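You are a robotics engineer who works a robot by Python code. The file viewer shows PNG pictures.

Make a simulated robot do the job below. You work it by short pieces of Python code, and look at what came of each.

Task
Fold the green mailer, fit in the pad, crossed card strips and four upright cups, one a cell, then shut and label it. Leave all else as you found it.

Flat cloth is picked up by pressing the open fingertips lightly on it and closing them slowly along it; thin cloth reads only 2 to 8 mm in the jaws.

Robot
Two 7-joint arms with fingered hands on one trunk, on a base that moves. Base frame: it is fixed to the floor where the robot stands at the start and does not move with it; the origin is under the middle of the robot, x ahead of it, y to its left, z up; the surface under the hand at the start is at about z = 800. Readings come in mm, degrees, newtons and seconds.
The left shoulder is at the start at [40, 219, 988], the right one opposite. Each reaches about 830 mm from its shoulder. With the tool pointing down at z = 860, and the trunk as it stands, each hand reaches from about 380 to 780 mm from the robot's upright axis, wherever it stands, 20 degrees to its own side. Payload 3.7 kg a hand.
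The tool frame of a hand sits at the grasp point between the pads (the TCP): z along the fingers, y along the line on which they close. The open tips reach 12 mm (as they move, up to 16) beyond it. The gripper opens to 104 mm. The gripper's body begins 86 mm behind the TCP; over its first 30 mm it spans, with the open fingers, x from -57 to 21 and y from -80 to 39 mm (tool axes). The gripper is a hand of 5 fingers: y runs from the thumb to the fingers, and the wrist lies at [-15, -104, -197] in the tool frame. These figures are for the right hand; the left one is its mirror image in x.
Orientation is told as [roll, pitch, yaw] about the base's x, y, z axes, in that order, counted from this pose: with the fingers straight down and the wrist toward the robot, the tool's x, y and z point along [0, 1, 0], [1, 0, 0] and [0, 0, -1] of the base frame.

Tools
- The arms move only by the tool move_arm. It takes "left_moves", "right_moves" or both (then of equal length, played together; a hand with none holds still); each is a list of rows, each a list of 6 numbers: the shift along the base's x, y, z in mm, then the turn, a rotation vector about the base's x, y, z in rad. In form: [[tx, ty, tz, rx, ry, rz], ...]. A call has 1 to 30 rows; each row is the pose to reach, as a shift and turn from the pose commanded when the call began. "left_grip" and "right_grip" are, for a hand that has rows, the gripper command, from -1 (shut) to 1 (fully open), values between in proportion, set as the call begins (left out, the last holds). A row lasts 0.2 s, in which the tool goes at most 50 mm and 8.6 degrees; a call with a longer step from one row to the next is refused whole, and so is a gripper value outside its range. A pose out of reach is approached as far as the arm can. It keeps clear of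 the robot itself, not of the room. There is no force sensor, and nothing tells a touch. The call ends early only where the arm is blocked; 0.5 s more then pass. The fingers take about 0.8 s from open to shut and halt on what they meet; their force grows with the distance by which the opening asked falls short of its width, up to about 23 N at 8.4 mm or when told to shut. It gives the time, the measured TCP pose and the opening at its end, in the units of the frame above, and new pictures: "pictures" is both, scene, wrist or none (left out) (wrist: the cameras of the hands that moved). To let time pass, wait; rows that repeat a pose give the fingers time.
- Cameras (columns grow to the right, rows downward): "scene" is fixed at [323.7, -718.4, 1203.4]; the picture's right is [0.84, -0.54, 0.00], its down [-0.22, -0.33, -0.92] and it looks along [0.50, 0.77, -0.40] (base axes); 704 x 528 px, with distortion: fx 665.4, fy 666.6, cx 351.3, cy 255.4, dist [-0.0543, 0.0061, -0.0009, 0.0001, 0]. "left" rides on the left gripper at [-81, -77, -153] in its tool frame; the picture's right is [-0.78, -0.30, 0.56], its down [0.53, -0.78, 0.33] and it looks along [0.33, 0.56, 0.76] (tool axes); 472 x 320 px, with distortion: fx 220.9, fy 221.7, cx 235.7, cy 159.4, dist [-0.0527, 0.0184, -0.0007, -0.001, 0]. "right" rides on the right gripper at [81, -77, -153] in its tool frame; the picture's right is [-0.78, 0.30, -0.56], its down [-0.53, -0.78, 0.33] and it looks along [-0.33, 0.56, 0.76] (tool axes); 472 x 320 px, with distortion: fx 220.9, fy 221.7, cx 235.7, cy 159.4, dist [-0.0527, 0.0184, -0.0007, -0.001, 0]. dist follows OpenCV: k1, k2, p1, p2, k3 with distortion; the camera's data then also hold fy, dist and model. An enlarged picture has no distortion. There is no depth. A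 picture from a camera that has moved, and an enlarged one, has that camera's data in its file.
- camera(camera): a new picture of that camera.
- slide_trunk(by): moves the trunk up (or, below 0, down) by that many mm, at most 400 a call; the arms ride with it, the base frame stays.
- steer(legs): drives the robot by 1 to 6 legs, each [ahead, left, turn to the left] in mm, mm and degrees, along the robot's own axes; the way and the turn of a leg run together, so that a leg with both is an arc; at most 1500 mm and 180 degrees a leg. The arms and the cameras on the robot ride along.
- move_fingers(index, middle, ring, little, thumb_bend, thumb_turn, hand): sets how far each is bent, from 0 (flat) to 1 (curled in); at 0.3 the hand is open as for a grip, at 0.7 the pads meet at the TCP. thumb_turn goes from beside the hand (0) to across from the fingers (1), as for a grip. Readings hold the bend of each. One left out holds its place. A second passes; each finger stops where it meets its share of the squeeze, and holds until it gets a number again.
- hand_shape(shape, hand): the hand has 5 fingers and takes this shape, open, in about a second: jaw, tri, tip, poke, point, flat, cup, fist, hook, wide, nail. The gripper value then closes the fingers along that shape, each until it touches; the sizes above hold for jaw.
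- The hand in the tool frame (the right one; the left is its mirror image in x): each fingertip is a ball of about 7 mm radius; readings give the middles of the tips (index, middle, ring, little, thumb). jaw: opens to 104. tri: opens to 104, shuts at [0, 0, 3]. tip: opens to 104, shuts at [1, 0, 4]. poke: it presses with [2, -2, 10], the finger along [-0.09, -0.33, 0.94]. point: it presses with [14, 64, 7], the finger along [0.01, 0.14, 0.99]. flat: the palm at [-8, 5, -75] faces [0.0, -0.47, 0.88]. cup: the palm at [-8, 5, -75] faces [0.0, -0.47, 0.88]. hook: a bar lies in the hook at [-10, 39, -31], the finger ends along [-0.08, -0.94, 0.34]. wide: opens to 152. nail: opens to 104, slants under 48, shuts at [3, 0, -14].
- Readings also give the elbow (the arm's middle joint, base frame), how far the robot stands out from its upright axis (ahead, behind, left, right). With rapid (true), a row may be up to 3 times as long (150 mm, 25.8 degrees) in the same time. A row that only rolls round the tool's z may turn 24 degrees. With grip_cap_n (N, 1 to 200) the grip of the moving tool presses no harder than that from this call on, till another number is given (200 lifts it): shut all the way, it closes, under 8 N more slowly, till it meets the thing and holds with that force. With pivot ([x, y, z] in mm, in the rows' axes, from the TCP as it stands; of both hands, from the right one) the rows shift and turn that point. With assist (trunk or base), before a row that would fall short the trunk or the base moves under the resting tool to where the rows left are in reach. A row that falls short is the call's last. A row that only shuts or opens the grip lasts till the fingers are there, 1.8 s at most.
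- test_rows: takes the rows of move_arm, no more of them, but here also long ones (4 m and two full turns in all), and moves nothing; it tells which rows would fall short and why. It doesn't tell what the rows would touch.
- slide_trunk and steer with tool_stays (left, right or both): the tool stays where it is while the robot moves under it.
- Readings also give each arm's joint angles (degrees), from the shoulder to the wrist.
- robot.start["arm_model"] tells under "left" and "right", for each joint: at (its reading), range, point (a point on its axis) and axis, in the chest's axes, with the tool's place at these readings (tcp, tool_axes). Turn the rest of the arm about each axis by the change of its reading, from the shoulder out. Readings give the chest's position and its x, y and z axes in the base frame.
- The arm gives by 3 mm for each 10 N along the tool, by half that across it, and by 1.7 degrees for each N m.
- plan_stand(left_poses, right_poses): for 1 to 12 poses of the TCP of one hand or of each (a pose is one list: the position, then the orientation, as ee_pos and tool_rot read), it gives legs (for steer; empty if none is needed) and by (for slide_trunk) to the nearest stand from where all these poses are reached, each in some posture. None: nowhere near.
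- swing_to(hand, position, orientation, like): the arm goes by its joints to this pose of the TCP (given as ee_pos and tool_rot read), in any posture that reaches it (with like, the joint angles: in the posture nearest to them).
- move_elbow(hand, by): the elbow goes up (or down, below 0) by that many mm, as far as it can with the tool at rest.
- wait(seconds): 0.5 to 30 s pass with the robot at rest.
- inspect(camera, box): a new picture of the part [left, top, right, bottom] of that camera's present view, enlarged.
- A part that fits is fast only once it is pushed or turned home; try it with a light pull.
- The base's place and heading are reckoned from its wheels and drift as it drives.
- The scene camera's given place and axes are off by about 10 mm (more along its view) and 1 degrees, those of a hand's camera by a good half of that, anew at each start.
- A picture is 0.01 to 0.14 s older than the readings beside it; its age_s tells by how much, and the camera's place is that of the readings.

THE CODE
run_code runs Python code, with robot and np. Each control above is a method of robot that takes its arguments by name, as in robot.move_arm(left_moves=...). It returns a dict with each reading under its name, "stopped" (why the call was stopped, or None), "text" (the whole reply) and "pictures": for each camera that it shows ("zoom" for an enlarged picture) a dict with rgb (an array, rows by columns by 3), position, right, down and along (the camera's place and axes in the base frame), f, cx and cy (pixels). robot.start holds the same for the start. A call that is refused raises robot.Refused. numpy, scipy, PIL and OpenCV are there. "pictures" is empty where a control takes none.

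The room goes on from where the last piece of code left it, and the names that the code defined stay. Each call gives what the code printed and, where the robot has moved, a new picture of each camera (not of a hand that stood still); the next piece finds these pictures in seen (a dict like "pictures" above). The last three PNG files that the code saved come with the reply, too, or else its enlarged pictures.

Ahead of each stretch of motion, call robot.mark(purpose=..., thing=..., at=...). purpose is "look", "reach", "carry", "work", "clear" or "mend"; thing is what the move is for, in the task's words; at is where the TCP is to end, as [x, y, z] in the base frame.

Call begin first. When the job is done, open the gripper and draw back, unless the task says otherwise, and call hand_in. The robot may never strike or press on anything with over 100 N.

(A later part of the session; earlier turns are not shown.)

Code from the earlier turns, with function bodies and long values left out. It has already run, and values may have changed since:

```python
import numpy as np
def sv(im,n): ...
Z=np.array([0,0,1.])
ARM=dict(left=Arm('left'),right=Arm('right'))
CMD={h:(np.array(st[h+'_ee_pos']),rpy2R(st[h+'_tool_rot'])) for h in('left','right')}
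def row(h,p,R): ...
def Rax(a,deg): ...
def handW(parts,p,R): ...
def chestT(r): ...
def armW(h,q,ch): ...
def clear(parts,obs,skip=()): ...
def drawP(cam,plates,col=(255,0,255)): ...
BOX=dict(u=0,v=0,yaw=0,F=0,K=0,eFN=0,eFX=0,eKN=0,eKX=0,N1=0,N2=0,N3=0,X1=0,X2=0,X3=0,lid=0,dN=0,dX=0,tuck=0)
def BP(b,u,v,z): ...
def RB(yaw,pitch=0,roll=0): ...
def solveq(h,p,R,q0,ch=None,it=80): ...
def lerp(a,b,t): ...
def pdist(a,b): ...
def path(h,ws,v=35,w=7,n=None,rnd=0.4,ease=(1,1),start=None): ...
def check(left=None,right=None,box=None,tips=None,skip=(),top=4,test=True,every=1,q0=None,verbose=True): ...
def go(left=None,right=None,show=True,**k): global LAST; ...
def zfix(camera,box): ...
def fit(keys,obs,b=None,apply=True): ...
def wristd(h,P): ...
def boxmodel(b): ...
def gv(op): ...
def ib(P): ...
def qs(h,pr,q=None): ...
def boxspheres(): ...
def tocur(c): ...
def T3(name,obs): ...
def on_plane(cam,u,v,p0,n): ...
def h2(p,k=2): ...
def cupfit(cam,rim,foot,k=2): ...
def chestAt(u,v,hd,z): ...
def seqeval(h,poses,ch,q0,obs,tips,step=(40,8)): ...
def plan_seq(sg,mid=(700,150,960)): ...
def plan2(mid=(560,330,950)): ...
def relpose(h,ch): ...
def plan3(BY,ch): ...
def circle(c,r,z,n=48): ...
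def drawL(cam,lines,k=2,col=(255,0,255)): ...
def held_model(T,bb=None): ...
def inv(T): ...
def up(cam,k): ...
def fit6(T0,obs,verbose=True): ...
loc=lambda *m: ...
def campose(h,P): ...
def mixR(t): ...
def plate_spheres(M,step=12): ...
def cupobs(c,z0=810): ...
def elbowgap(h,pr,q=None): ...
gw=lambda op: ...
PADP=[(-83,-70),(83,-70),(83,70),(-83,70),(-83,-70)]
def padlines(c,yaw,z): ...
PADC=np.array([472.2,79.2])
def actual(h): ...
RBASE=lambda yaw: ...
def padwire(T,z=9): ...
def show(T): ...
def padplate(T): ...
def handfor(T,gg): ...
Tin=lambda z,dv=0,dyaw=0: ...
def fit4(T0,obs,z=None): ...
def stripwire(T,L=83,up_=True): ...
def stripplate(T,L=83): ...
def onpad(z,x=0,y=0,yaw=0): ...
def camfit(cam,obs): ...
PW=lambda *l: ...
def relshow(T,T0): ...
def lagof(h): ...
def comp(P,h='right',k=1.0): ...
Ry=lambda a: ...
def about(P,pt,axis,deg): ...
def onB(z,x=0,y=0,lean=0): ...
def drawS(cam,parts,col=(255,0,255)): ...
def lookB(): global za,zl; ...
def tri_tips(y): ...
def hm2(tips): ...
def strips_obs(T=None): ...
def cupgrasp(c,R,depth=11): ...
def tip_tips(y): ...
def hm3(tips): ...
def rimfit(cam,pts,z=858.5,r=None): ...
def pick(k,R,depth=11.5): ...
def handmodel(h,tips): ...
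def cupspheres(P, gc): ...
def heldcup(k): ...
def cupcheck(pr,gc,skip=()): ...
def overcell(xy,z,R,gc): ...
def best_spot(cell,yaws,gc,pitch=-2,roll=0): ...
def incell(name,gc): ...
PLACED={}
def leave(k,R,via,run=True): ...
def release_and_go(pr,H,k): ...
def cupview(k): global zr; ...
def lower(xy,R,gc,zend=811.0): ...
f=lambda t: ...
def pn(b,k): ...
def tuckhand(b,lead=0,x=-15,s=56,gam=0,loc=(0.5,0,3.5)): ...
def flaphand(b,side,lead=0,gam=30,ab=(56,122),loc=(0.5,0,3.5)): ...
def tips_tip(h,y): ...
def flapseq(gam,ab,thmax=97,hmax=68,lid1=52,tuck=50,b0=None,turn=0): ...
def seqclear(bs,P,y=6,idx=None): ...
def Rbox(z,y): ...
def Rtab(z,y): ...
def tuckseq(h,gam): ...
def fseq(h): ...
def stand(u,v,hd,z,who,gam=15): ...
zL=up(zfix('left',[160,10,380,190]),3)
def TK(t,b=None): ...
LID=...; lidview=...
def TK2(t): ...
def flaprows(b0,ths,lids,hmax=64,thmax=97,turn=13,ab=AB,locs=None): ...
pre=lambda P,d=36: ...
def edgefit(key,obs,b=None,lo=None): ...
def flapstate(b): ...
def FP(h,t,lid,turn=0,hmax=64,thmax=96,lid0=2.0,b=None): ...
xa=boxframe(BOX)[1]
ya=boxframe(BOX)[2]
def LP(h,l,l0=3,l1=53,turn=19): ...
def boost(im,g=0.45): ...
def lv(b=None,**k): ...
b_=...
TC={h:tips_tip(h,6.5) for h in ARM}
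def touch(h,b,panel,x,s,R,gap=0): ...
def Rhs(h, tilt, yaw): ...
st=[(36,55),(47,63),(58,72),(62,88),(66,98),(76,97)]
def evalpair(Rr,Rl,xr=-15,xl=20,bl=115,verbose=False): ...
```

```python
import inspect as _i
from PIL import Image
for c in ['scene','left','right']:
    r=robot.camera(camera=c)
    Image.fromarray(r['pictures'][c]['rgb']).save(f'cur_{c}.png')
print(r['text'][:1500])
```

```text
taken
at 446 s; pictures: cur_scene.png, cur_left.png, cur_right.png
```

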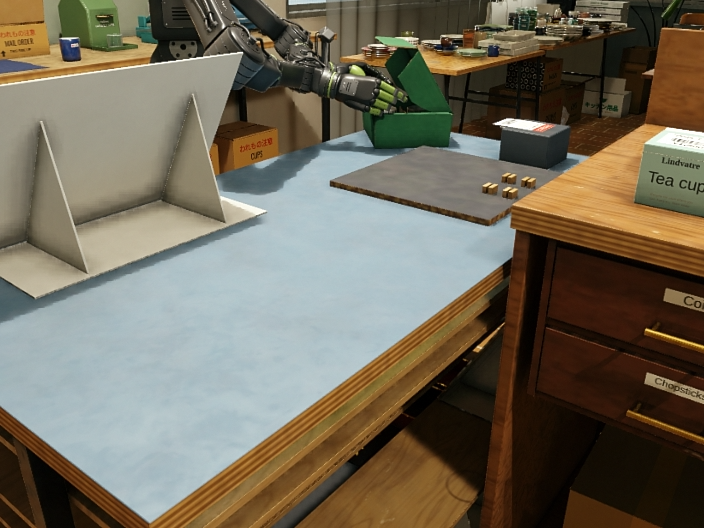

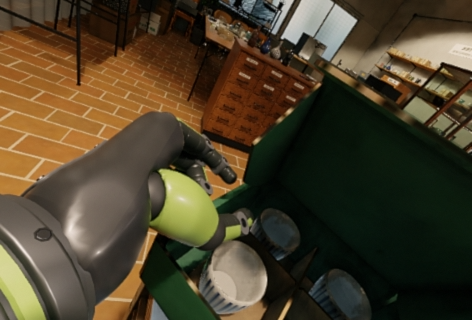

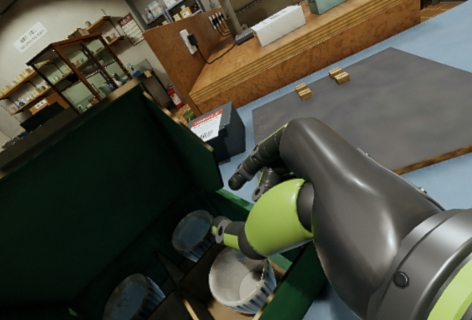

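```python
zS=up(zfix('scene',[340,20,480,160]),2); sv(zS['rgb'],'a.png'); sv(drawP(zS,LID(BOX))['rgb'],'b.png')
for k,v in boxmodel(BOX).items(): print(k, ib(v[0]), np.round([v[1]@xa,v[1]@ya,v[1][2]],2), np.round([v[2]@xa,v[2]@ya,v[2][2]],2), np.round(v[3],1).tolist(), v[4])
```

```text
base [0.  0.  1.5] [1.   0.01 0.  ] [-0.01  1.    0.  ] [[-107.3, -86.3], [107.3, -86.3], [107.3, 86.3], [-107.3, 86.3]] 1.5
F [-0.  86.3  1.5] [1.   0.01 0.  ] [-0.    0.09  1.  ] [[-105.0, 0.0], [105.0, 0.0], [105.0, 78.1], [-105.0, 78.1]] 1.5
eFN [-105.    86.3    1.5] [ 0.01 -1.    0.09] [-0.    0.09  1.  ] [[0.0, 4.2], [78.0, 4.2], [81.7, 8.0], [81.7, 60.3], [58.0, 72.7], [0.0, 76.5]] 1.5
eFX [105.   86.3   1.5] [ 0.01 -1.    0.09] [-0.    0.09  1.  ] [[0.0, 4.2], [78.0, 4.2], [81.7, 8.0], [81.7, 60.3], [58.0, 72.7], [0.0, 76.5]] 1.5
K [  0.  -86.3   1.5] [1.   0.01 0.  ] [ 0.   -0.09  1.  ] [[-105.0, 0.0], [105.0, 0.0], [105.0, 78.1], [-105.0, 78.1]] 1.5
eKN [-105.   -86.3    1.5] [-0.01  1.    0.09] [ 0.   -0.09  1.  ] [[0.0, 4.2], [78.0, 4.2], [81.7, 8.0], [81.7, 60.3], [58.0, 72.7], [0.0, 76.5]] 1.5
eKX [105.  -86.3   1.5] [-0.01  1.    0.09] [ 0.   -0.09  1.  ] [[0.0, 4.2], [78.0, 4.2], [81.7, 8.0], [81.7, 60.3], [58.0, 72.7], [0.0, 76.5]] 1.5
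lid [ -0.  -93.1  79.4] [1.   0.01 0.  ] [-0.    0.52  0.86] [[-96, 0], [96, 0], [96, 170], [-96, 170]] 1.5
dN [-96.  -93.1  79.4] [-0.06  0.86 -0.51] [-0.    0.52  0.86] [[0.0, 3.0], [12.0, 5.0], [28.0, 15.0], [44.0, 32.0], [58.0, 53.0], [69.5, 74.0], [69.5, 138.5], [0.0, 164.0]] 1.5
dX [ 96.  -93.1  79.4] [ 0.05  0.86 -0.51] [-0.    0.52  0.86] [[0.0, 3.0], [12.0, 5.0], [28.0, 15.0], [44.0, 32.0], [58.0, 53.0], [69.5, 74.0], [69.5, 138.5], [0.0, 164.0]] 1.5
tuck [  0.   -5.6 225.1] [1.   0.01 0.  ] [-0.01  1.    0.07] [[-92.0, 0.0], [92.0, 0.0], [92.0, 54.0], [86.0, 66.0], [75.0, 71.5], [-75.0, 71.5], [-86.0, 66.0], [-92.0, 54.0]] 1.5
N1 [-107.3    0.     1.5] [-0. -0.  1.] [-0.01  1.    0.  ] [[0.0, -88.0], [78.7, -88.0], [78.7, 88.0], [0.0, 88.0]] 1.5
N2 [-107.3    0.    80.2] [0.99 0.01 0.1 ] [-0.01  1.    0.  ] [[0.0, -85.0], [6.5, -85.0], [6.5, 85.0], [0.0, 85.0]] 1.5
N3 [-100.8    0.    80.9] [-0. -0. -1.] [-0.01  1.    0.  ] [[0.0, -84.0], [75.8, -80.6], [79.5, -61.0], [79.5, 61.0], [75.8, 80.6], [0.0, 84.0]] 1.5
X1 [107.3  -0.    1.5] [0. 0. 1.] [-0.01  1.    0.  ] [[0.0, -88.0], [78.7, -88.0], [78.7, 88.0], [0.0, 88.0]] 1.5
X2 [107.3  -0.   80.2] [-1.   -0.01  0.07] [-0.01  1.    0.  ] [[0.0, -85.0], [6.5, -85.0], [6.5, 85.0], [0.0, 85.0]] 1.5
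X3 [100.8   0.   80.7] [ 0. -0. -1.] [-0.01  1.    0.  ] [[0.0, -84.0], [75.8, -80.6], [79.5, -61.0], [79.5, 61.0], [75.8, 80.6], [0.0, 84.0]] 1.5
at 446 s; pictures: a.png, b.png
```

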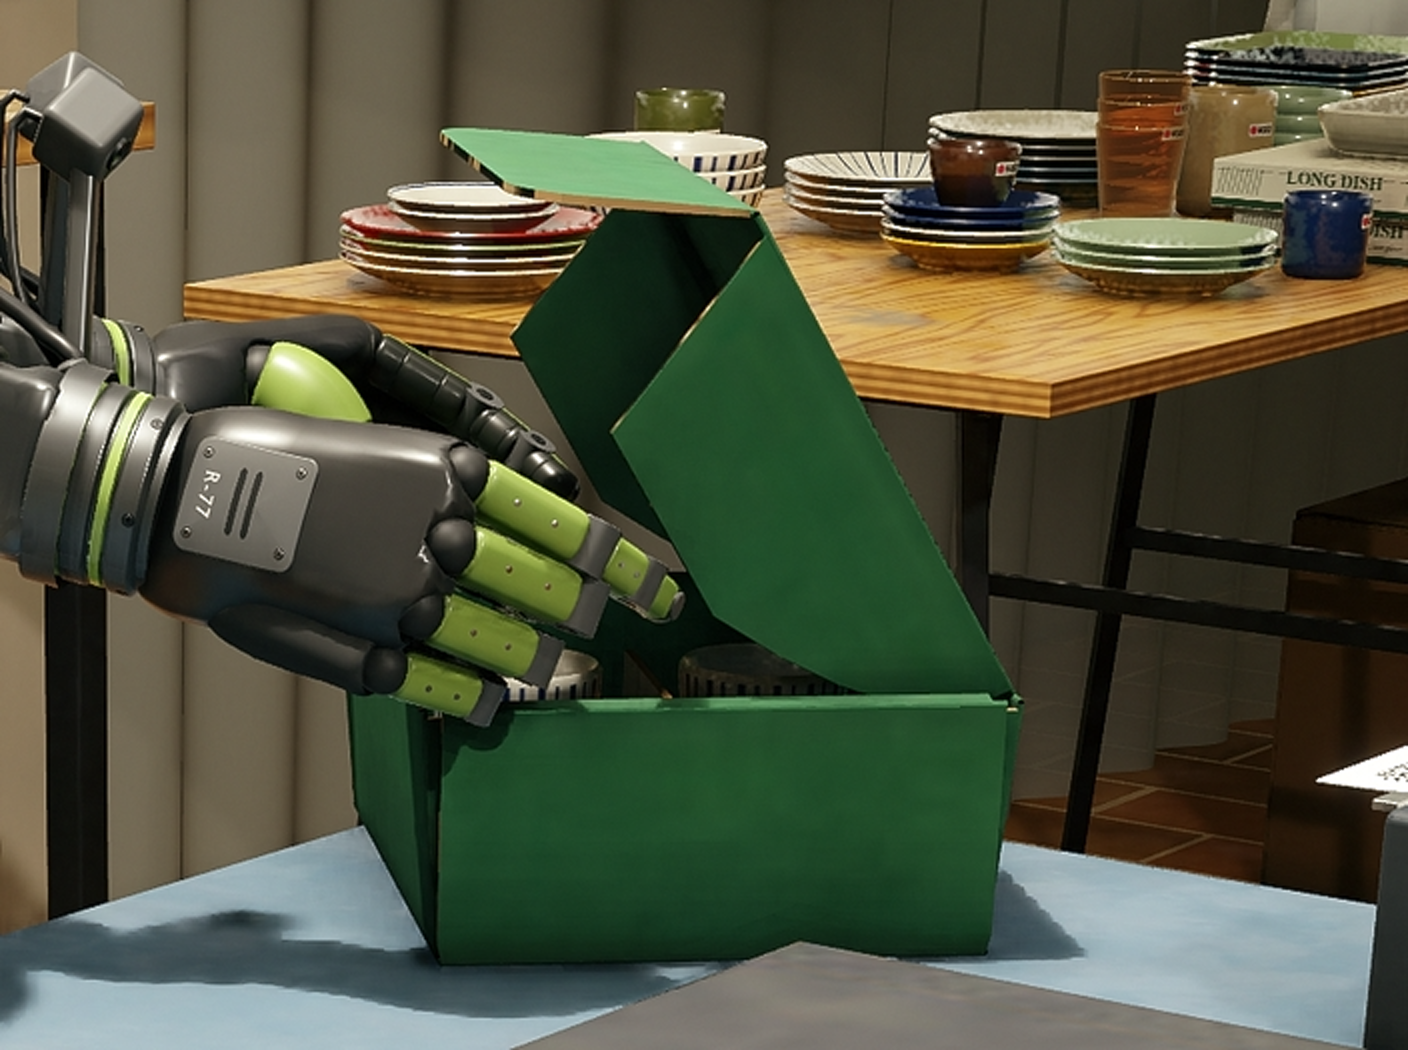

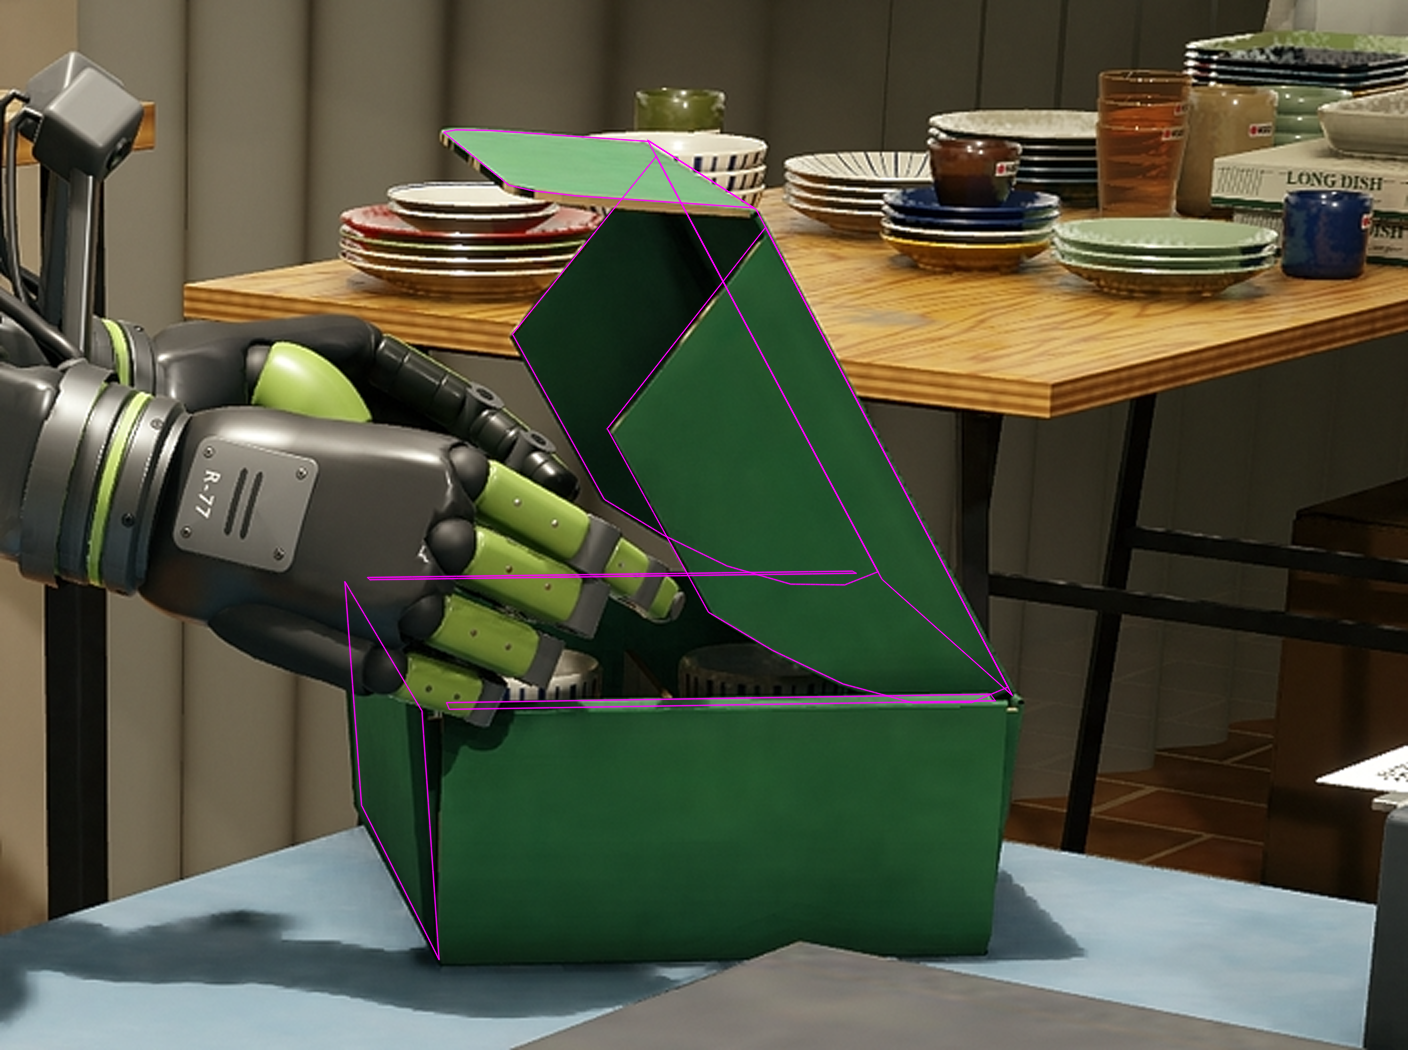

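```python
print(st)
for h in ARM:
    R=CMD[h][1]; print(h,'z',np.round([R[:,2]@xa,R[:,2]@ya,R[2,2]],2),'y',np.round([R[:,1]@xa,R[:,1]@ya,R[2,1]],2))
def Rh2(h,tilt,yaw,roll=0):
    R=Rhs(h,tilt,yaw); return Rax(R[:,2],roll*(1 if h=='right' else -1))@R
def evalR(Rr,xr=-15):
    qr=np.array(LAST['right_joint angles']); ch=chestT(LAST); res=[]
    for i,(l,t) in enumerate(st):
        b=dict(BOX,lid=l,tuck=t); o=boxmodel(b)
        Pr=touch('right',b,'tuck',xr,58-1.7*i,Rr)
        qr,e1,_=solveq('right',*Pr,qr); parts={**handW(handmodel('right',TC['right']),*Pr),**armW('right',qr,ch)}
        c1=clear(parts,o,skip=('index_tip','thumb_tip','index','thumb'))[0]
        c2=clear({k:parts[k] for k in('index','thumb')},o)[0]
        res.append((wristd('right',Pr),e1,c1[0],c2[0],qr.copy()))
    return res
for tilt in (25,35,45,55):
  for yaw in (0,12,25):
    for roll in (0,-30,30):
        r=evalR(Rh2('right',tilt,yaw,roll))
        print(tilt,yaw,roll,'wd',round(min(x[0] for x in r)),round(max(x[0] for x in r)),'err',round(max(x[1] for x in r)),'clr',min(x[2] for x in r),min(x[3] for x in r),r[0][4].round().astype(int).tolist(),r[-1][4].round().astype(int).tolist())
```

```text
[(36, 55), (47, 63), (58, 72), (62, 88), (66, 98), (76, 97)]
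left z [-0.34 -0.86 -0.38] y [ 0.9  -0.42  0.14]
right z [ 0.34 -0.86 -0.38] y [-0.9  -0.42  0.14]
25 0 0 wd 294 351 err 0 clr 10.8 1.3 [21, 8, -40, 129, -54, -111, 121] [3, 16, -46, 118, -58, -99, 148]
25 0 -30 wd 289 363 err 0 clr 15.3 -1.1 [32, 29, -61, 131, -49, -112, 117] [17, 32, -71, 115, -60, -105, 143]
25 0 30 wd 290 332 err 0 clr 14.0 0.6 [20, -12, -24, 128, -56, -112, 126] [-4, -3, -28, 122, -53, -93, 152]
25 12 0 wd 261 323 err 0 clr 4.9 1.2 [27, 25, -47, 136, -34, -112, 131] [9, 31, -57, 124, -46, -97, 155]
25 12 -30 wd 261 342 err 0 clr 9.0 -0.8 [41, 44, -71, 137, -36, -106, 130] [26, 42, -84, 120, -54, -100, 151]
25 12 30 wd 259 305 err 0 clr 8.3 0.6 [20, -4, -23, 134, -41, -113, 122] [-6, 5, -26, 128, -41, -87, 146]
25 25 0 wd 236 303 err 1 clr 1.0 1.2 [41, 47, -61, 141, -12, -103, 150] [22, 47, -73, 128, -36, -91, 167]
25 25 -30 wd 246 330 err 0 clr 3.7 -0.8 [40, 56, -70, 140, -31, -87, 137] [24, 52, -82, 122, -56, -83, 156]
25 25 30 wd 235 284 err 2 clr 0.6 0.9 [45, 41, -50, 139, 13, -113, 170] [11, 39, -49, 132, -17, -92, 170]
35 0 0 wd 294 340 err 0 clr 13.1 2.2 [21, -3, -32, 128, -57, -112, 104] [0, 6, -36, 120, -57, -96, 131]
35 0 -30 wd 276 340 err 0 clr 17.9 0.3 [29, 23, -50, 133, -45, -113, 102] [12, 29, -60, 120, -55, -102, 129]
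35 0 30 wd 302 334 err 2 clr 15.9 1.9 [23, -21, -17, 124, -62, -113, 113] [-2, -14, -21, 121, -55, -96, 136]
35 12 0 wd 260 311 err 0 clr 8.5 2.1 [23, 10, -33, 135, -38, -113, 107] [0, 19, -40, 126, -45, -93, 132]
35 12 -30 wd 248 317 err 0 clr 12.8 0.2 [47, 43, -69, 139, -21, -111, 125] [31, 43, -84, 125, -41, -103, 144]
35 12 30 wd 272 309 err 26 clr 10.4 1.6 [46, 42, -48, 134, 20, -113, 170] [0, 2, -25, 127, -38, -99, 135]
35 25 0 wd 235 290 err 2 clr 6.2 2.0 [46, 44, -58, 140, 1, -111, 143] [25, 46, -70, 131, -24, -96, 156]
35 25 -30 wd 233 304 err 4 clr 9.2 0.2 [41, 54, -63, 142, -16, -90, 125] [15, 51, -66, 128, -46, -78, 139]
35 25 30 wd 248 287 err 8 clr 3.1 2.0 [55, 45, -54, 136, 29, -113, 170] [24, 40, -56, 132, -3, -104, 170]
45 0 0 wd 302 338 err 0 clr 15.7 3.1 [23, -13, -24, 125, -62, -112, 88] [-1, -5, -28, 121, -58, -96, 114]
45 0 -30 wd 272 324 err 0 clr 20.5 1.3 [25, 11, -38, 133, -45, -112, 84] [4, 20, -45, 124, -52, -97, 111]
45 0 30 wd 320 349 err 48 clr 18.1 2.4 [55, 44, -50, 126, 36, -113, 170] [4, -19, -16, 119, -56, -104, 125]
45 12 0 wd 271 309 err 15 clr 12.3 2.8 [87, 44, -92, 132, 37, -113, 170] [50, 41, -88, 128, 1, -113, 170]
45 12 -30 wd 244 300 err 0 clr 14.5 1.2 [37, 34, -49, 139, -18, -113, 103] [18, 39, -63, 129, -36, -98, 124]
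45 12 30 wd 292 322 err 31 clr 13.1 2.7 [64, 46, -58, 127, 42, -113, 170] [26, 34, -52, 126, 2, -113, 170]
45 25 0 wd 245 286 err 0 clr 9.1 2.7 [73, 47, -79, 137, 26, -112, 156] [59, 46, -99, 132, 1, -105, 170]
45 25 -30 wd 227 286 err 10 clr 7.5 1.2 [52, 53, -65, 142, 1, -97, 120] [11, 48, -56, 132, -33, -79, 122]
45 25 30 wd 268 299 err 13 clr 7.2 3.1 [69, 46, -64, 129, 45, -113, 170] [36, 40, -61, 129, 11, -112, 170]
55 0 0 wd 315 345 err 29 clr 18.4 3.1 [98, 38, -97, 119, 60, -113, 170] [56, 40, -84, 122, 21, -113, 170]
55 0 -30 wd 279 317 err 10 clr 16.6 2.2 [108, 31, -115, 130, 48, -112, 168] [79, 33, -118, 126, 21, -113, 170]
55 0 30 wd 344 378 err 50 clr 20.5 1.4 [88, 41, -78, 107, 69, -113, 170] [25, 32, -45, 122, 8, -113, 170]
55 12 0 wd 285 317 err 13 clr 16.2 2.7 [97, 39, -97, 127, 53, -113, 170] [62, 40, -93, 126, 20, -113, 170]
55 12 -30 wd 252 293 err 0 clr 10.7 2.1 [91, 44, -98, 136, 29, -112, 145] [82, 35, -125, 130, 12, -109, 168]
55 12 30 wd 319 354 err 33 clr 16.3 2.1 [84, 43, -75, 115, 63, -113, 170] [37, 38, -56, 123, 21, -113, 170]
55 25 0 wd 259 292 err 0 clr 13.2 2.1 [84, 45, -85, 132, 41, -113, 155] [69, 44, -103, 131, 18, -106, 168]
55 25 -30 wd 234 277 err 3 clr 4.0 1.9 [60, 51, -65, 139, 15, -103, 115] [30, 51, -69, 134, -16, -90, 121]
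55 25 30 wd 295 331 err 15 clr 11.7 2.7 [84, 44, -76, 121, 60, -113, 170] [46, 41, -67, 125, 26, -113, 170]
at 446 s; pictures: none, as the robot has not moved
```

```python
LIM=np.array([[-66,170],[-23,147],[-147,147],[2,144],[-164,164],[-115,115],[-172,172]])
def jm(q): return float(np.min(np.c_[q-LIM[:,0],LIM[:,1]-q]))
def evalT(h,R,x):
    q=np.array(LAST[h+'_joint angles']); ch=chestT(LAST); res=[]; P0=CMD[h]
    for i,(l,t) in enumerate(st):
        b=dict(BOX,lid=l,tuck=t); o=boxmodel(b)
        P=touch(h,b,'tuck',x,58-1.7*i,R)
        if i==0:
            for s in (0.25,0.5,0.75): q,_,_=solveq(h,*lerp(P0,P,s),q)
        q,e1,_=solveq(h,*P,q); parts={**handW(handmodel(h,TC[h]),*P),**armW(h,q,ch)}
        c1=clear(parts,o,skip=('index_tip','thumb_tip','index','thumb'))[0]
        c2=clear({k:parts[k] for k in('index','thumb')},o)[0]
        res.append((wristd(h,P),e1,c1[0],c2[0],q.copy()))
    return res
for tilt in (30,40,50):
  for yaw in (25,40):
    for roll in (0,-30,-60,30,60):
        R=Rh2('left',tilt,yaw,roll); r=evalT('left',R,15)
        print(tilt,yaw,roll,'y_z',round(R[2,1],2),'wd',round(min(x[0] for x in r)),round(max(x[0] for x in r)),'err',round(max(x[1] for x in r)),'clr',min(x[2] for x in r),min(x[3] for x in r),r[0][4].round().astype(int).tolist(),r[-1][4].round().astype(int).tolist())
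```

```text
30 25 0 y_z 0.0 wd 445 480 err 0 clr 3.7 1.6 [44, -20, -69, 93, -35, -113, 136] [30, -14, -81, 84, -40, -103, 154]
30 25 -30 y_z 0.43 wd 426 473 err 0 clr 6.4 -0.3 [64, -9, -91, 99, -20, -112, 135] [47, -9, -104, 86, -32, -106, 149]
30 25 -60 y_z 0.75 wd 401 460 err 0 clr 10.6 -1.7 [73, -2, -103, 106, -22, -101, 122] [57, -5, -119, 90, -34, -102, 136]
30 25 30 y_z -0.43 wd 453 478 err 13 clr 1.6 1.5 [42, -21, -60, 94, -24, -113, 157] [26, -19, -68, 85, -32, -105, 169]
30 25 60 y_z -0.75 wd 447 469 err 25 clr 11.2 -1.9 [39, -21, -48, 99, -11, -113, 170] [16, -21, -50, 95, -26, -99, 170]
30 40 0 y_z -0.0 wd 401 439 err 0 clr -5.7 1.6 [58, -6, -79, 104, -10, -107, 146] [45, -3, -94, 96, -22, -99, 161]
30 40 -30 y_z 0.43 wd 387 438 err 0 clr -1.6 -0.3 [66, 2, -93, 109, -16, -97, 136] [53, 0, -108, 96, -31, -94, 151]
30 40 -60 y_z 0.75 wd 376 437 err 0 clr 2.6 -1.9 [78, 8, -106, 112, -23, -84, 128] [61, 3, -120, 97, -40, -86, 140]
30 40 30 y_z -0.43 wd 414 440 err 0 clr -6.8 2.0 [41, -21, -56, 99, -20, -112, 143] [25, -11, -68, 96, -26, -97, 158]
30 40 60 y_z -0.75 wd 419 443 err 11 clr 3.4 -1.5 [44, -21, -48, 96, -2, -113, 168] [23, -16, -55, 95, -14, -100, 170]
40 25 0 y_z 0.0 wd 453 480 err 7 clr 7.5 2.4 [43, -21, -64, 93, -32, -113, 127] [27, -17, -72, 84, -40, -104, 141]
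40 25 -30 y_z 0.38 wd 424 462 err 0 clr 9.1 0.7 [62, -10, -83, 99, -14, -113, 124] [44, -8, -95, 90, -29, -105, 136]
40 25 -60 y_z 0.66 wd 392 440 err 0 clr 6.2 -0.6 [74, -1, -97, 107, -10, -100, 115] [60, -4, -114, 96, -24, -99, 129]
40 25 30 y_z -0.38 wd 470 490 err 25 clr 5.0 2.5 [44, -21, -57, 91, -18, -113, 153] [33, -21, -68, 81, -20, -113, 166]
40 25 60 y_z -0.66 wd 473 499 err 35 clr 13.5 -0.3 [44, -21, -46, 93, -4, -113, 170] [24, -21, -50, 91, -17, -109, 170]
40 40 0 y_z -0.0 wd 411 439 err 0 clr -1.4 2.1 [60, -9, -74, 101, -3, -112, 138] [46, -5, -90, 96, -13, -103, 152]
40 40 -30 y_z 0.38 wd 385 426 err 0 clr 0.4 0.7 [68, 0, -87, 108, -5, -99, 127] [55, 0, -104, 99, -20, -95, 141]
40 40 -60 y_z 0.66 wd 366 416 err 0 clr 0.0 -0.6 [80, 8, -101, 113, -9, -82, 119] [64, 5, -116, 102, -29, -83, 131]
40 40 30 y_z -0.38 wd 433 454 err 11 clr -0.3 2.3 [43, -21, -53, 96, -16, -113, 139] [25, -17, -61, 92, -26, -103, 146]
40 40 60 y_z -0.66 wd 448 476 err 32 clr 5.7 -0.2 [52, -21, -48, 87, 8, -113, 170] [30, -20, -54, 89, -8, -110, 169]
50 25 0 y_z -0.0 wd 466 487 err 17 clr 11.1 2.4 [44, -21, -60, 92, -27, -113, 120] [31, -20, -70, 82, -31, -110, 135]
50 25 -30 y_z 0.32 wd 429 458 err 0 clr 5.9 1.6 [51, -16, -69, 96, -23, -112, 103] [37, -10, -83, 91, -31, -103, 120]
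50 25 -60 y_z 0.56 wd 391 428 err 0 clr 1.3 0.5 [75, -2, -91, 107, 2, -100, 108] [61, -3, -108, 99, -13, -97, 122]
50 25 30 y_z -0.32 wd 492 513 err 41 clr 9.4 3.0 [86, -21, -78, 64, 49, -113, 170] [36, -21, -65, 79, -13, -113, 162]
50 25 60 y_z -0.56 wd 503 532 err 54 clr 16.2 1.4 [56, -21, -46, 77, 13, -113, 170] [30, -21, -49, 86, -9, -113, 170]
50 40 0 y_z 0.0 wd 426 449 err 1 clr 4.9 1.6 [45, -21, -57, 96, -22, -113, 109] [29, -13, -69, 93, -29, -101, 123]
50 40 -30 y_z 0.32 wd 392 423 err 0 clr -2.2 1.6 [70, -2, -82, 106, 5, -102, 118] [56, -1, -99, 100, -10, -96, 132]
50 40 -60 y_z 0.56 wd 365 405 err 0 clr -4.1 0.6 [81, 8, -95, 112, 6, -81, 109] [66, 5, -111, 105, -16, -81, 121]
50 40 30 y_z -0.32 wd 458 481 err 26 clr 6.1 2.0 [47, -21, -52, 90, -10, -113, 136] [31, -21, -60, 86, -20, -111, 143]
50 40 60 y_z -0.56 wd 481 511 err 43 clr 9.5 1.2 [77, -20, -60, 61, 44, -113, 170] [37, -21, -55, 80, 1, -113, 170]
at 446 s; pictures: none, as the robot has not moved
```

```python
for Rr,nr in ((Rh2('right',25,10,0),'25,10,0'),(Rh2('right',22,8,-20),'22,8,-20'),(Rh2('right',28,10,-30),'28,10,-30')):
    for a in ((-100,-20,-20),(-110,-20,0),(-120,-20,0),(-120,-30,0),(-130,-20,0),(-110,-35,-10)):
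        print(nr,a,evalpair(Rr,RB(*a),xr=-20,xl=30))
evalpair(Rh2('right',25,10,-15),RB(-120,-25,0),xr=-20,xl=30,verbose=True)
```

```text
25,10,0 (-100, -20, -20) (64.9, 5.9)
25,10,0 (-110, -20, 0) (47.3, 5.9)
25,10,0 (-120, -20, 0) (60.5, 5.9)
25,10,0 (-120, -30, 0) (61.6, 5.9)
25,10,0 (-130, -20, 0) (59.7, 5.9)
25,10,0 (-110, -35, -10) (64.0, 5.9)
22,8,-20 (-100, -20, -20) (65.4, 10.1)
22,8,-20 (-110, -20, 0) (41.2, 10.1)
22,8,-20 (-120, -20, 0) (61.6, 10.1)
22,8,-20 (-120, -30, 0) (62.7, 10.1)
22,8,-20 (-130, -20, 0) (60.8, 10.1)
22,8,-20 (-110, -35, -10) (64.8, 10.1)
28,10,-30 (-100, -20, -20) (66.8, 11.1)
28,10,-30 (-110, -20, 0) (41.4, 11.1)
28,10,-30 (-120, -20, 0) (63.2, 11.1)
28,10,-30 (-120, -30, 0) (64.2, 11.1)
28,10,-30 (-130, -20, 0) (62.4, 11.1)
28,10,-30 (-110, -35, -10) (66.3, 11.1)
36 55 R [  36.   36.  -62.  136.  -33. -113.  134.] 265 0 (10.2, 'ring', 'tuck')
47 63 R [  30.   38.  -67.  136.  -40. -112.  139.] 264 0 (12.6, 'ring', 'tuck')
58 72 R [  25.   39.  -71.  133.  -45. -110.  146.] 281 0 (16.7, 'ring', 'tuck') | L [  86.   14. -103.   76.  -50.   18.  135.] 507 0 (35.8, 'middle', 'lid') (95.3, 'index', 'thumb_tip')
62 88 R [  24.   39.  -72.  129.  -46. -107.  149.] 301 0 (22.8, 'middle', 'tuck') | L [  86.   14. -104.   77.  -50.   16.  135.] 503 0 (37.1, 'middle', 'lid') (89.4, 'index_tip', 'thumb_tip')
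66 98 R [  23.   39.  -72.  126.  -46. -105.  152.] 315 0 (23.2, 'middle', 'tuck') | L [  86.   14. -105.   78.  -51.   15.  136.] 500 0 (38.3, 'middle', 'lid') (83.9, 'index_tip', 'thumb_tip')
76 97 R [  21.   38.  -73.  122.  -48. -104.  155.] 330 0 (19.1, 'ring', 'F') | L [  84.   15. -107.   79.  -52.   13.  136.] 495 0 (40.5, 'middle', 'lid') (80.9, 'index_tip', 'thumb_tip')
96 86 R [  21.   38.  -73.  123.  -48. -104.  155.] 329 0 (99,) | L [  79.   14. -106.   78.  -53.   11.  133.] 498 0 (40.0, 'ring', 'lid') (62.3, 'index', 'thumb_tip')
at 446 s; pictures: none, as the robot has not moved
```

```python
g={k:v for k,v in globals().items() if not k.startswith('_')}
names=list(g.keys()); print(names[-260:])
```

```text
['k2', 'r3', 'cand', 'SZ1', 'robB', 'leg', 'snap', 'zz', 'bodyparts', 'boxspheres', 'drivecheck', 'wp', 'legs', 'SZ2', 'ST', 'tocur', 'rereg', 'zr', 'T3', 'LA', 'LB', 'LC', 'LD', 'zp', 'zq', 'zr2', 'on_plane', 'h2', 'tb', 'ZR', 'a0', 'a1', 'cupfit', 'cam', 'rim', 'foot', 'zc', 'zl2', 'pb', 'ch0', 'a0_', 'chestAt', 'seqeval', 'BX', 'plan_seq', 't0', 'sg', 'qn', 'BY', 'plan2', 'obs2', 'relpose', 'plan3', 'zr3', 'zl3', 'zs3', 'circle', 'drawL', 'CUPS', 'ls', 'ze', 'c2', 'held_model', 'inv', 'Tb', 'RU', 'LU', 'fit6', 'act', 'g2', 'campose', 'snap_cache', 'snap_pose', 'cb', 'PLOOK', 'bl', 'sk', 'mixR', 'plate_spheres', 'vw', 'cupobs', 'elbowgap', 'eg', 'za', 'zb', 'gw', 'PG', 'PADP', 'padlines', 'pp', 'PADC', 'tip', 'P2', 'actual', 'RBASE', 'padwire', 'Tp', 'show', 'gp', 'padplate', 'handfor', 'Tin', 'way', 'ob', 'Tp2', 'fit4', 'TP', 'TPl', 'GA', 'stripwire', 'stripplate', 'TA', 'gA', 'onpad', 'camfit', 'PW', 'relshow', 'lagof', 'comp', 'Ry', 'Ts', 'GB', 'TB', 'gB', 'about', 'dl', 'za2', 'uv', 'l', 'onB', 'lean', 'lookB', 'gC', 'tri_tips', 'hm2', 'strips_obs',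 'TP0', 'TPn', 'CELL', 'cupgrasp', 'hm_', 'sx', 'sy', 'res_', 'cx', 'cy', 'cl_', 'tip_tips', 'hm3', 'nm_', 'hmT', 'obs_', 'fy_', 'Pdn', 'G3', 'H3', 'T20', 'rimfit', 'pick', 'PIPS', 'cupspheres', 'heldcup', 'cupcheck', 'overcell', 'gc', 'RC', 'HV', 'cellview', 'best_spot', 'b_', 'lower', 'Gc', 'incell', 'PLACED', 'leave', 'R2_', 'release_and_go', 'cupview', 'ZLAB', 'LABC', 'xy', 'R1_', 'ZLAB2', 'b1_', 'b2_', 'R4_', 'x_', 'tuckhand', 'flaphand', 'gam', 'P0_', 'app_', 'tips_tip', 'SIDE', 'flapseq', 'seqclear', 'ab', 'ENVs', 'Rbox', 'Rtab', 'PF', 'tuckseq', 'fseq', 'RL', 'backK', 'lab', 'vp', 'stand', 'zA', 'zB', 'zL', 'zR1', 'zR2', 'TK', 'PRE', 'pr2', 'LID', 'lidview', 'zR', 'zS', 'TK2', 'AB', 'GAM', 'flaprows', 'lids', 'ya', 'xa', 'GR', 'prR', 'prL', 'cam_', 'e1', 'e2', 'edgefit', 'seed', 'e', 'LAG', 'flapstate', 'LOC', 'ABh', 'FP', 'PR_', 'PIN', 'hinge', 'LP', 'ls2', 'boost', 'lv', 'TC', 'touch', 'Rhs', 'evalpair', 'Rl', 'Rh2', 'evalR', 'tilt', 'LIM', 'jm', 'evalT', 'nr']
at 446 s; pictures: none, as the robot has not moved
```

```python
print(PLACED); print(PADP); print(PADC)
for k,v in strips_obs().items() if callable(strips_obs) and strips_obs.__code__.co_argcount==0 else []: print(k,ib(v[0]),np.round(v[3],1).tolist())
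```

```text
{'NK': array([771.85612038, 268.87039749]), 'XK': array([841.08444434, 336.48753288]), 'XF': array([784.68630855, 398.89467916]), 'NF': array([712.09285098, 332.23788394])}
[(-83, -70), (83, -70), (83, 70), (-83, 70), (-83, -70)]
[472.2  79.2]
at 446 s; pictures: none, as the robot has not moved
```

```python
st=[(36,55),(47,63),(58,72),(62,88),(66,98),(75,97)]
SS=[55,53.5,52,49.5,47.5,45]
Rr=Rh2('right',23,13,-15); XR=0; XL=42; BL=115
ch=chestT(LAST)
PRs=[touch('right',dict(BOX,lid=l,tuck=t),'tuck',XR,s,Rr) for (l,t),s in zip(st,SS)]
qr=np.array(LAST['right_joint angles']); RP=[]
for P,(l,t) in zip(PRs,st):
    qr,e1,_=solveq('right',*P,qr); parts={**handW(handmodel('right',TC['right']),*P),**armW('right',qr,ch)}; RP.append(parts)
    print(ib(P[0]),qr.round(),round(wristd('right',P)),round(e1),clear(parts,boxmodel(dict(BOX,lid=l,tuck=t)),skip=('index_tip','thumb_tip'))[:3])
out=[]
for tilt in (45,55,65,75):
  for yaw in (40,60,80):
    for roll in (-30,-60,-90):
        R=Rh2('left',tilt,yaw,roll); q=np.array(LAST['left_joint angles']); mo=99; mh=99; qq=[]; em=0
        for i,(l,t) in list(enumerate(st+[(96,86)]))[2:]:
            b=dict(BOX,lid=l,tuck=t); P=touch('left',b,'lid',XL,BL,R)
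            if i==2:
                for s in (0.2,0.4,0.6,0.8): q,_,_=solveq('left',*lerp(CMD['left'],P,s),q)
            q,e,_=solveq('left',*P,q); em=max(em,e); parts={**handW(handmodel('left',TC['left']),*P),**armW('left',q,ch)}
            mo=min(mo,clear(parts,boxmodel(b),skip=('index_tip','thumb_tip','index','thumb'))[0][0]); qq.append(q.copy())
            if i<6: mh=min(mh,clear(parts,RP[i])[0][0])
        print(tilt,yaw,roll,'turn',round(pdist(CMD['left'],(CMD['left'][0],R))[1]),'lid',mo,'hand',mh,'err',round(em),qq[0].round().astype(int).tolist(),qq[-1].round().astype(int).tolist())
```

```text
[ -0.8  51.6 240. ] [  41.   36.  -68.  135.  -32. -112.  139.] 271 0 [(0.0, 'thumb', 'tuck'), (4.9, 'ring', 'tuck'), (6.1, 'index', 'tuck')]
[ -0.8  77.8 201.9] [  35.   38.  -74.  135.  -39. -112.  143.] 270 0 [(2.0, 'thumb', 'tuck'), (5.7, 'index', 'tuck'), (7.8, 'ring', 'tuck')]
[ -0.8  93.2 159.8] [  30.   38.  -78.  132.  -45. -110.  149.] 287 0 [(3.9, 'thumb', 'tuck'), (4.7, 'index', 'tuck'), (13.0, 'ring', 'tuck')]
[ -0.8  88.7 137.8] [  29.   38.  -79.  128.  -45. -108.  153.] 305 0 [(4.9, 'index', 'tuck'), (6.9, 'thumb', 'tuck'), (21.0, 'ring', 'tuck')]
[ -0.8  85.1 122. ] [  28.   38.  -79.  125.  -46. -106.  155.] 319 0 [(4.7, 'index', 'tuck'), (8.5, 'thumb', 'tuck'), (21.6, 'middle', 'tuck')]
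[-0.8 89.9 97. ] [  27.   38.  -81.  121.  -48. -105.  159.] 335 0 [(4.4, 'index', 'tuck'), (8.8, 'thumb', 'F'), (9.2, 'thumb', 'tuck')]
45 40 -30 turn 41 lid -4.8 hand -26.2 err 0 [66, 5, -92, 97, -3, -84, 130] [59, 5, -98, 94, -12, -84, 136]
45 40 -60 turn 67 lid 12.7 hand -4.6 err 0 [77, 11, -107, 100, -11, -66, 124] [68, 10, -111, 97, -21, -69, 129]
45 40 -90 turn 95 lid 18.7 hand -4.9 err 0 [89, 13, -121, 98, -25, -48, 125] [79, 12, -124, 96, -34, -53, 126]
45 60 -30 turn 57 lid 7.6 hand 41.5 err 0 [74, 15, -98, 100, 1, -57, 129] [65, 15, -102, 98, -11, -59, 135]
45 60 -60 turn 82 lid 20.9 hand 16.8 err 0 [84, 18, -114, 97, -23, -38, 137] [74, 17, -115, 95, -34, -42, 139]
45 60 -90 turn 109 lid 22.0 hand 60.1 err 0 [89, 17, -122, 88, -68, -26, 162] [81, 16, -125, 87, -70, -32, 157]
45 80 -30 turn 75 lid 7.4 hand 69.9 err 0 [84, 20, -108, 94, -1, -26, 134] [71, 20, -105, 93, -14, -29, 135]
45 80 -60 turn 98 lid 25.7 hand 76.0 err 0 [69, 23, -90, 84, -77, 1, 169] [50, 22, -77, 84, -84, 6, 159]
45 80 -90 turn 124 lid 30.0 hand 78.6 err 180 [76, 36, -107, 87, -79, -26, 170] [76, 34, -107, 86, -79, -26, 170]
55 40 -30 turn 48 lid 4.2 hand -9.5 err 0 [68, 3, -87, 94, 7, -87, 119] [61, 3, -94, 93, -1, -86, 126]
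55 40 -60 turn 72 lid 21.0 hand 19.9 err 0 [79, 11, -102, 99, 5, -65, 112] [71, 10, -107, 98, -6, -67, 118]
55 40 -90 turn 98 lid 24.9 hand -8.2 err 0 [93, 13, -118, 98, -6, -41, 112] [82, 12, -120, 98, -17, -46, 115]
55 60 -30 turn 63 lid 15.9 hand 43.2 err 0 [76, 13, -95, 98, 15, -62, 115] [68, 12, -99, 98, 3, -62, 121]
55 60 -60 turn 86 lid 26.5 hand 23.7 err 0 [89, 16, -113, 97, 0, -36, 119] [78, 16, -113, 96, -12, -40, 121]
55 60 -90 turn 113 lid 29.3 hand 53.7 err 0 [92, 17, -118, 89, -45, -12, 141] [83, 17, -119, 89, -50, -19, 138]
55 80 -30 turn 80 lid 16.2 hand 71.7 err 0 [89, 17, -109, 93, 22, -31, 113] [76, 17, -107, 94, 7, -34, 117]
55 80 -60 turn 103 lid 31.4 hand 73.0 err 0 [89, 18, -113, 85, -31, -5, 141] [78, 19, -111, 86, -37, -9, 138]
55 80 -90 turn 128 lid 33.8 hand 78.6 err 0 [61, 15, -66, 71, -67, 39, 121] [52, 15, -67, 73, -67, 35, 114]
65 40 -30 turn 56 lid 15.1 hand 18.2 err 0 [70, -1, -83, 89, 16, -90, 110] [63, 0, -90, 90, 9, -89, 116]
65 40 -60 turn 77 lid 27.1 hand 32.9 err 0 [81, 9, -98, 96, 20, -66, 100] [73, 8, -103, 96, 9, -67, 106]
65 40 -90 turn 102 lid 30.5 hand 11.1 err 0 [97, 10, -118, 95, 17, -35, 98] [86, 11, -118, 96, 4, -41, 101]
65 60 -30 turn 69 lid 23.7 hand 49.8 err 0 [77, 9, -91, 94, 27, -68, 102] [70, 9, -96, 95, 16, -67, 109]
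65 60 -60 turn 92 lid 31.4 hand 39.5 err 0 [94, 13, -113, 94, 24, -35, 100] [82, 13, -112, 95, 9, -40, 105]
65 60 -90 turn 117 lid 33.7 hand 54.3 err 0 [100, 11, -124, 87, -14, -6, 121] [90, 12, -124, 89, -20, -13, 118]
65 80 -30 turn 85 lid 23.6 hand 71.8 err 0 [91, 13, -107, 91, 40, -37, 96] [81, 13, -108, 93, 24, -40, 103]
65 80 -60 turn 108 lid 32.4 hand 70.3 err 0 [101, 11, -125, 85, 4, -4, 119] [89, 13, -121, 87, -3, -11, 115]
65 80 -90 turn 133 lid 36.8 hand 77.9 err 0 [71, 14, -77, 70, -70, 39, 132] [63, 15, -80, 74, -72, 33, 129]
75 40 -30 turn 64 lid 25.1 hand 41.2 err 0 [72, -5, -80, 81, 24, -94, 101] [64, -4, -87, 84, 18, -92, 107]
75 40 -60 turn 83 lid 32.3 hand 54.6 err 0 [83, 5, -94, 90, 34, -69, 88] [75, 5, -100, 92, 23, -68, 95]
75 40 -90 turn 107 lid 35.1 hand 39.1 err 0 [102, 6, -119, 90, 43, -31, 80] [91, 7, -118, 92, 27, -37, 87]
75 60 -30 turn 76 lid 27.2 hand 63.4 err 0 [79, 4, -88, 87, 35, -74, 91] [71, 5, -94, 90, 26, -73, 98]
75 60 -60 turn 98 lid 32.4 hand 60.2 err 0 [96, 9, -111, 89, 46, -39, 81] [86, 9, -112, 92, 30, -42, 90]
75 60 -90 turn 122 lid 36.2 hand 61.4 err 0 [110, 1, -136, 82, 17, 1, 105] [99, 4, -131, 85, 11, -8, 101]
75 80 -30 turn 91 lid 27.0 hand 71.7 err 0 [91, 9, -102, 87, 51, -48, 80] [82, 9, -106, 90, 37, -48, 89]
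75 80 -60 turn 114 lid 32.4 hand 71.3 err 0 [112, -1, -138, 82, 40, 0, 97] [98, 5, -129, 85, 30, -11, 91]
75 80 -90 turn 138 lid 36.3 hand 76.8 err 0 [94, 8, -111, 68, -36, 30, 125] [87, 9, -114, 72, -38, 22, 123]
at 446 s; pictures: none, as the robot has not moved
```

```python
Rr=Rh2('right',24,13,-8); Rl=Rh2('left',60,65,-35); XR=0; XL=45; BL=118
SS=[56,54.5,53,50,48,45]
PRs=[touch('right',dict(BOX,lid=l,tuck=t),'tuck',XR,s,Rr) for (l,t),s in zip(st,SS)]
PLs=[touch('left',dict(BOX,lid=l,tuck=t),'lid',XL,BL+0.12*(l-58),Rl) for (l,t) in st]
R0=CMD['right'][1]; L0=CMD['left'][1]
def mixRR(a,b,s): return lerp((np.zeros(3),a),(np.zeros(3),b),s)[1]
Rm=Rh2('right',14,16,-8)
wr=[(BP(BOX,-112,42,134),R0),(BP(BOX,-138,22,195),mixRR(R0,Rm,0.7)),(BP(BOX,-125,14,268),Rm),(BP(BOX,-45,38,268),mixRR(Rm,Rr,0.5)),(PRs[0][0]+9*Z,Rr)]
wl=[(BP(BOX,114,44,130),L0),(BP(BOX,150,30,170),mixRR(L0,Rl,0.35)),(BP(BOX,150,-15,205),mixRR(L0,Rl,0.85))]
prA=path('right',wr,v=36); plA=path('left',wl,n=len(prA))
qs('right',prA)
check(plA,prA,BOX,tips=TC,top=8)
```

```text
[27, 61, -69, 125, -33, -79, 170] [-102.1   38.1  124.5] 319.0 0
[27, 64, -65, 128, -31, -79, 170] [-120.    35.7  152.9] 306.0 0
[28, 66, -62, 129, -29, -80, 170] [-131.9   26.2  183.7] 300.0 0
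[31, 66, -60, 131, -25, -82, 168] [-133.8   19.7  217.1] 289.0 0
[35, 65, -58, 134, -21, -85, 164] [-126.4   16.4  250.4] 277.0 0
[38, 59, -57, 137, -20, -93, 157] [-99.2  21.8 267.6] 264.0 0
[40, 51, -60, 138, -21, -102, 151] [-66.3  31.6 267.7] 257.0 0
[42, 43, -62, 138, -23, -110, 146] [-34.   41.7 262.6] 257.0 0
[38, 35, -59, 137, -29, -113, 138] [-11.3  49.2 253.1] 263.0 0
[34, 30, -57, 136, -33, -113, 133] [ -0.8  52.7 248.4] 267.0 0
10 rows; closest: [(5.0, 'r:thumb', 'dN', 1), (5.0, 'r:thumb_tip', 'dN', 1), (8.3, 'r:ring', 'tuck', 8), (8.5, 'r:thumb_tip', 'tuck', 9), (8.9, 'r:index_tip', 'dN', 0), (9.6, 'r:thumb', 'tuck', 9), (10.9, 'r:index_tip', 'tuck', 9), (11.4, 'r:index', 'dN', 0)]
  arm: [(63.1, 'l:cam', 'r:cam', 9), (73.8, 'l:fore', 'r:fore', 0), (98.3, 'l:cam', 'r:wrist', 9)]
   left q [82, 32, -95, 111, 19, -55, 113] elbow [1018.  867. 1157.]
   right q [34, 30, -57, 136, -33, -113, 133] elbow [424. 425. 966.]
   ['every row is in reach']
at 446 s; pictures: scene
```

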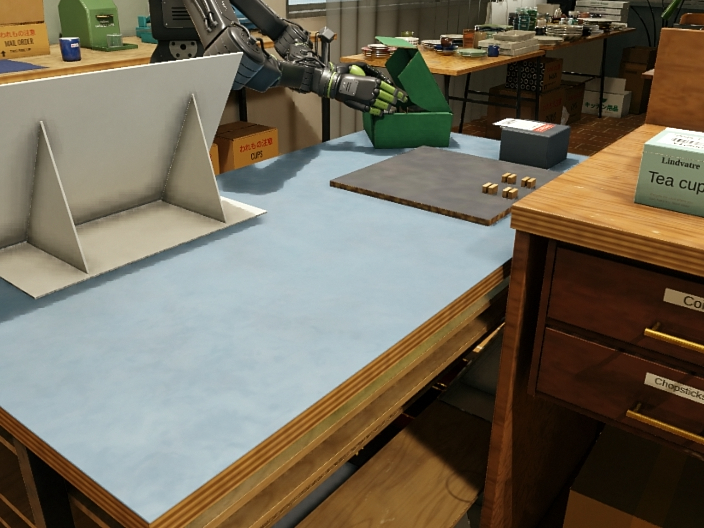

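```python
wr=[(BP(BOX,-104,56,128),R0),(BP(BOX,-136,46,165),R0),(BP(BOX,-142,20,222),mixRR(R0,Rm,0.7)),(BP(BOX,-122,14,272),Rm),(BP(BOX,-45,38,272),mixRR(Rm,Rr,0.5)),(PRs[0][0]+6*Z,Rr)]
wl=[(BP(BOX,106,54,126),L0),(BP(BOX,146,44,158),mixRR(L0,Rl,0.2)),(BP(BOX,152,-12,200),mixRR(L0,Rl,0.8))]
prA=path('right',wr,v=36); plA=path('left',wl,n=len(prA),ease=(1,0))
check(plA[:3],prA[:3],BOX,top=5,test=False)
check(plA,prA,BOX,tips=TC,top=6,test=False)
def stage(f):
    f=np.clip(f,0,len(st)-1); xs=np.arange(len(st))
    return dict(BOX,lid=float(np.interp(f,xs,[a for a,_ in st])),tuck=float(np.interp(f,xs,[a for _,a in st]))),float(np.interp(f,xs,SS))
def Rpose(f,gap=0): b,s=stage(f); return touch('right',b,'tuck',XR,s,Rr,gap)
def Lpose(l,gap=0,x=None): return touch('left',dict(BOX,lid=l),'lid',XL if x is None else x,BL+0.12*(l-58),Rl,gap)
fs=[0.05,0.25,0.5,0.75,1.0,1.25,1.5,1.75,1.92,2.0]
prB=[Rpose(f) for f in fs]; bs=[stage(f)[0] for f in fs]
plB=path('left',[(Lpose(44,16,125)[0],Rl),Lpose(51,14,70),Lpose(58,5)],n=len(fs),start=plA[-1],ease=(0,1))
print([ib(p[0]).round().tolist() for p in plB])
wl_,q_=check(plA,prA,BOX,tips=TC,verbose=False,test=False)
check(plB,prB,bs,tips=TC,top=8,q0=q_,test=False)
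print(robot.test_rows(left_moves=[row('left',*x) for x in plA+plB],right_moves=[row('right',*x) for x in prA+prB])['text'])
print(max(pdist(a,b)[1] for a,b in zip([CMD['left']]+plA+plB,plA+plB)))
```

```text
3 rows; closest: [(11.0, 'r:thumb_tip', 'dN', 2), (14.5, 'r:thumb', 'dN', 2), (15.3, 'r:index_tip', 'dN', 0), (16.5, 'l:index_tip', 'dX', 0), (18.3, 'r:index', 'dN', 0)]
  arm: [(59.1, 'l:cam', 'r:cam', 0), (62.6, 'l:fore', 'r:fore', 0), (156.8, 'l:cam', 'r:fore', 2)]
   left q [53, 13, -93, 110, -25, -104, 155] elbow [ 928.  816. 1005.]
   right q [28, 70, -64, 131, -27, -77, 170] elbow [ 246.  393. 1087.]
11 rows; closest: [(5.5, 'r:thumb_tip', 'tuck', 10), (6.6, 'r:thumb', 'tuck', 10), (7.5, 'r:ring', 'tuck', 9), (7.9, 'r:index_tip', 'tuck', 10), (10.5, 'r:index', 'tuck', 10), (11.9, 'r:middle', 'tuck', 10)]
  arm: [(59.1, 'l:cam', 'r:cam', 0), (62.6, 'l:fore', 'r:fore', 0), (88.3, 'l:cam', 'r:wrist', 9)]
   left q [80, 32, -95, 112, 14, -58, 117] elbow [1017.  869. 1146.]
   right q [35, 30, -58, 136, -33, -113, 134] elbow [422. 423. 968.]
[[146.0, -19.0, 198.0], [140.0, -26.0, 196.0], [134.0, -33.0, 194.0], [122.0, -38.0, 191.0], [106.0, -37.0, 188.0], [90.0, -32.0, 186.0], [74.0, -27.0, 182.0], [60.0, -19.0, 176.0], [51.0, -13.0, 171.0], [47.0, -10.0, 168.0]]
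10 rows; closest: [(-0.5, 'r:thumb_tip', 'tuck', 0), (-0.0, 'r:index_tip', 'tuck', 6), (0.7, 'r:thumb', 'tuck', 0), (2.4, 'l:thumb', 'lid', 9), (4.2, 'r:index', 'tuck', 5), (4.5, 'l:thumb_tip', 'lid', 9), (6.4, 'r:middle', 'tuck', 0), (7.9, 'r:ring', 'tuck', 0)]
  arm: [(55.6, 'l:cam', 'r:cam', 9), (72.2, 'l:fore', 'r:cam', 9), (100.2, 'l:cam', 'r:wrist', 0)]
   left q [83, 14, -99, 97, 24, -52, 107] elbow [ 976.  778. 1156.]
   right q [23, 34, -67, 133, -44, -108, 147] elbow [369. 451. 946.]
every row is in reach
left fingertips at the last pose, as now bent (base frame): [[1358.0, 566.0, 970.0], [1346.0, 612.0, 1004.0], [1354.0, 628.0, 1004.0], [1361.0, 640.0, 1004.0], [1325.0, 590.0, 959.0]]
right fingertips at the last pose, as now bent (base frame): [[1226.0, 569.0, 959.0], [1182.0, 605.0, 969.0], [1168.0, 610.0, 958.0], [1158.0, 613.0, 950.0], [1234.0, 609.0, 954.0]]
6.0134143241604585
at 446 s; pictures: scene
```

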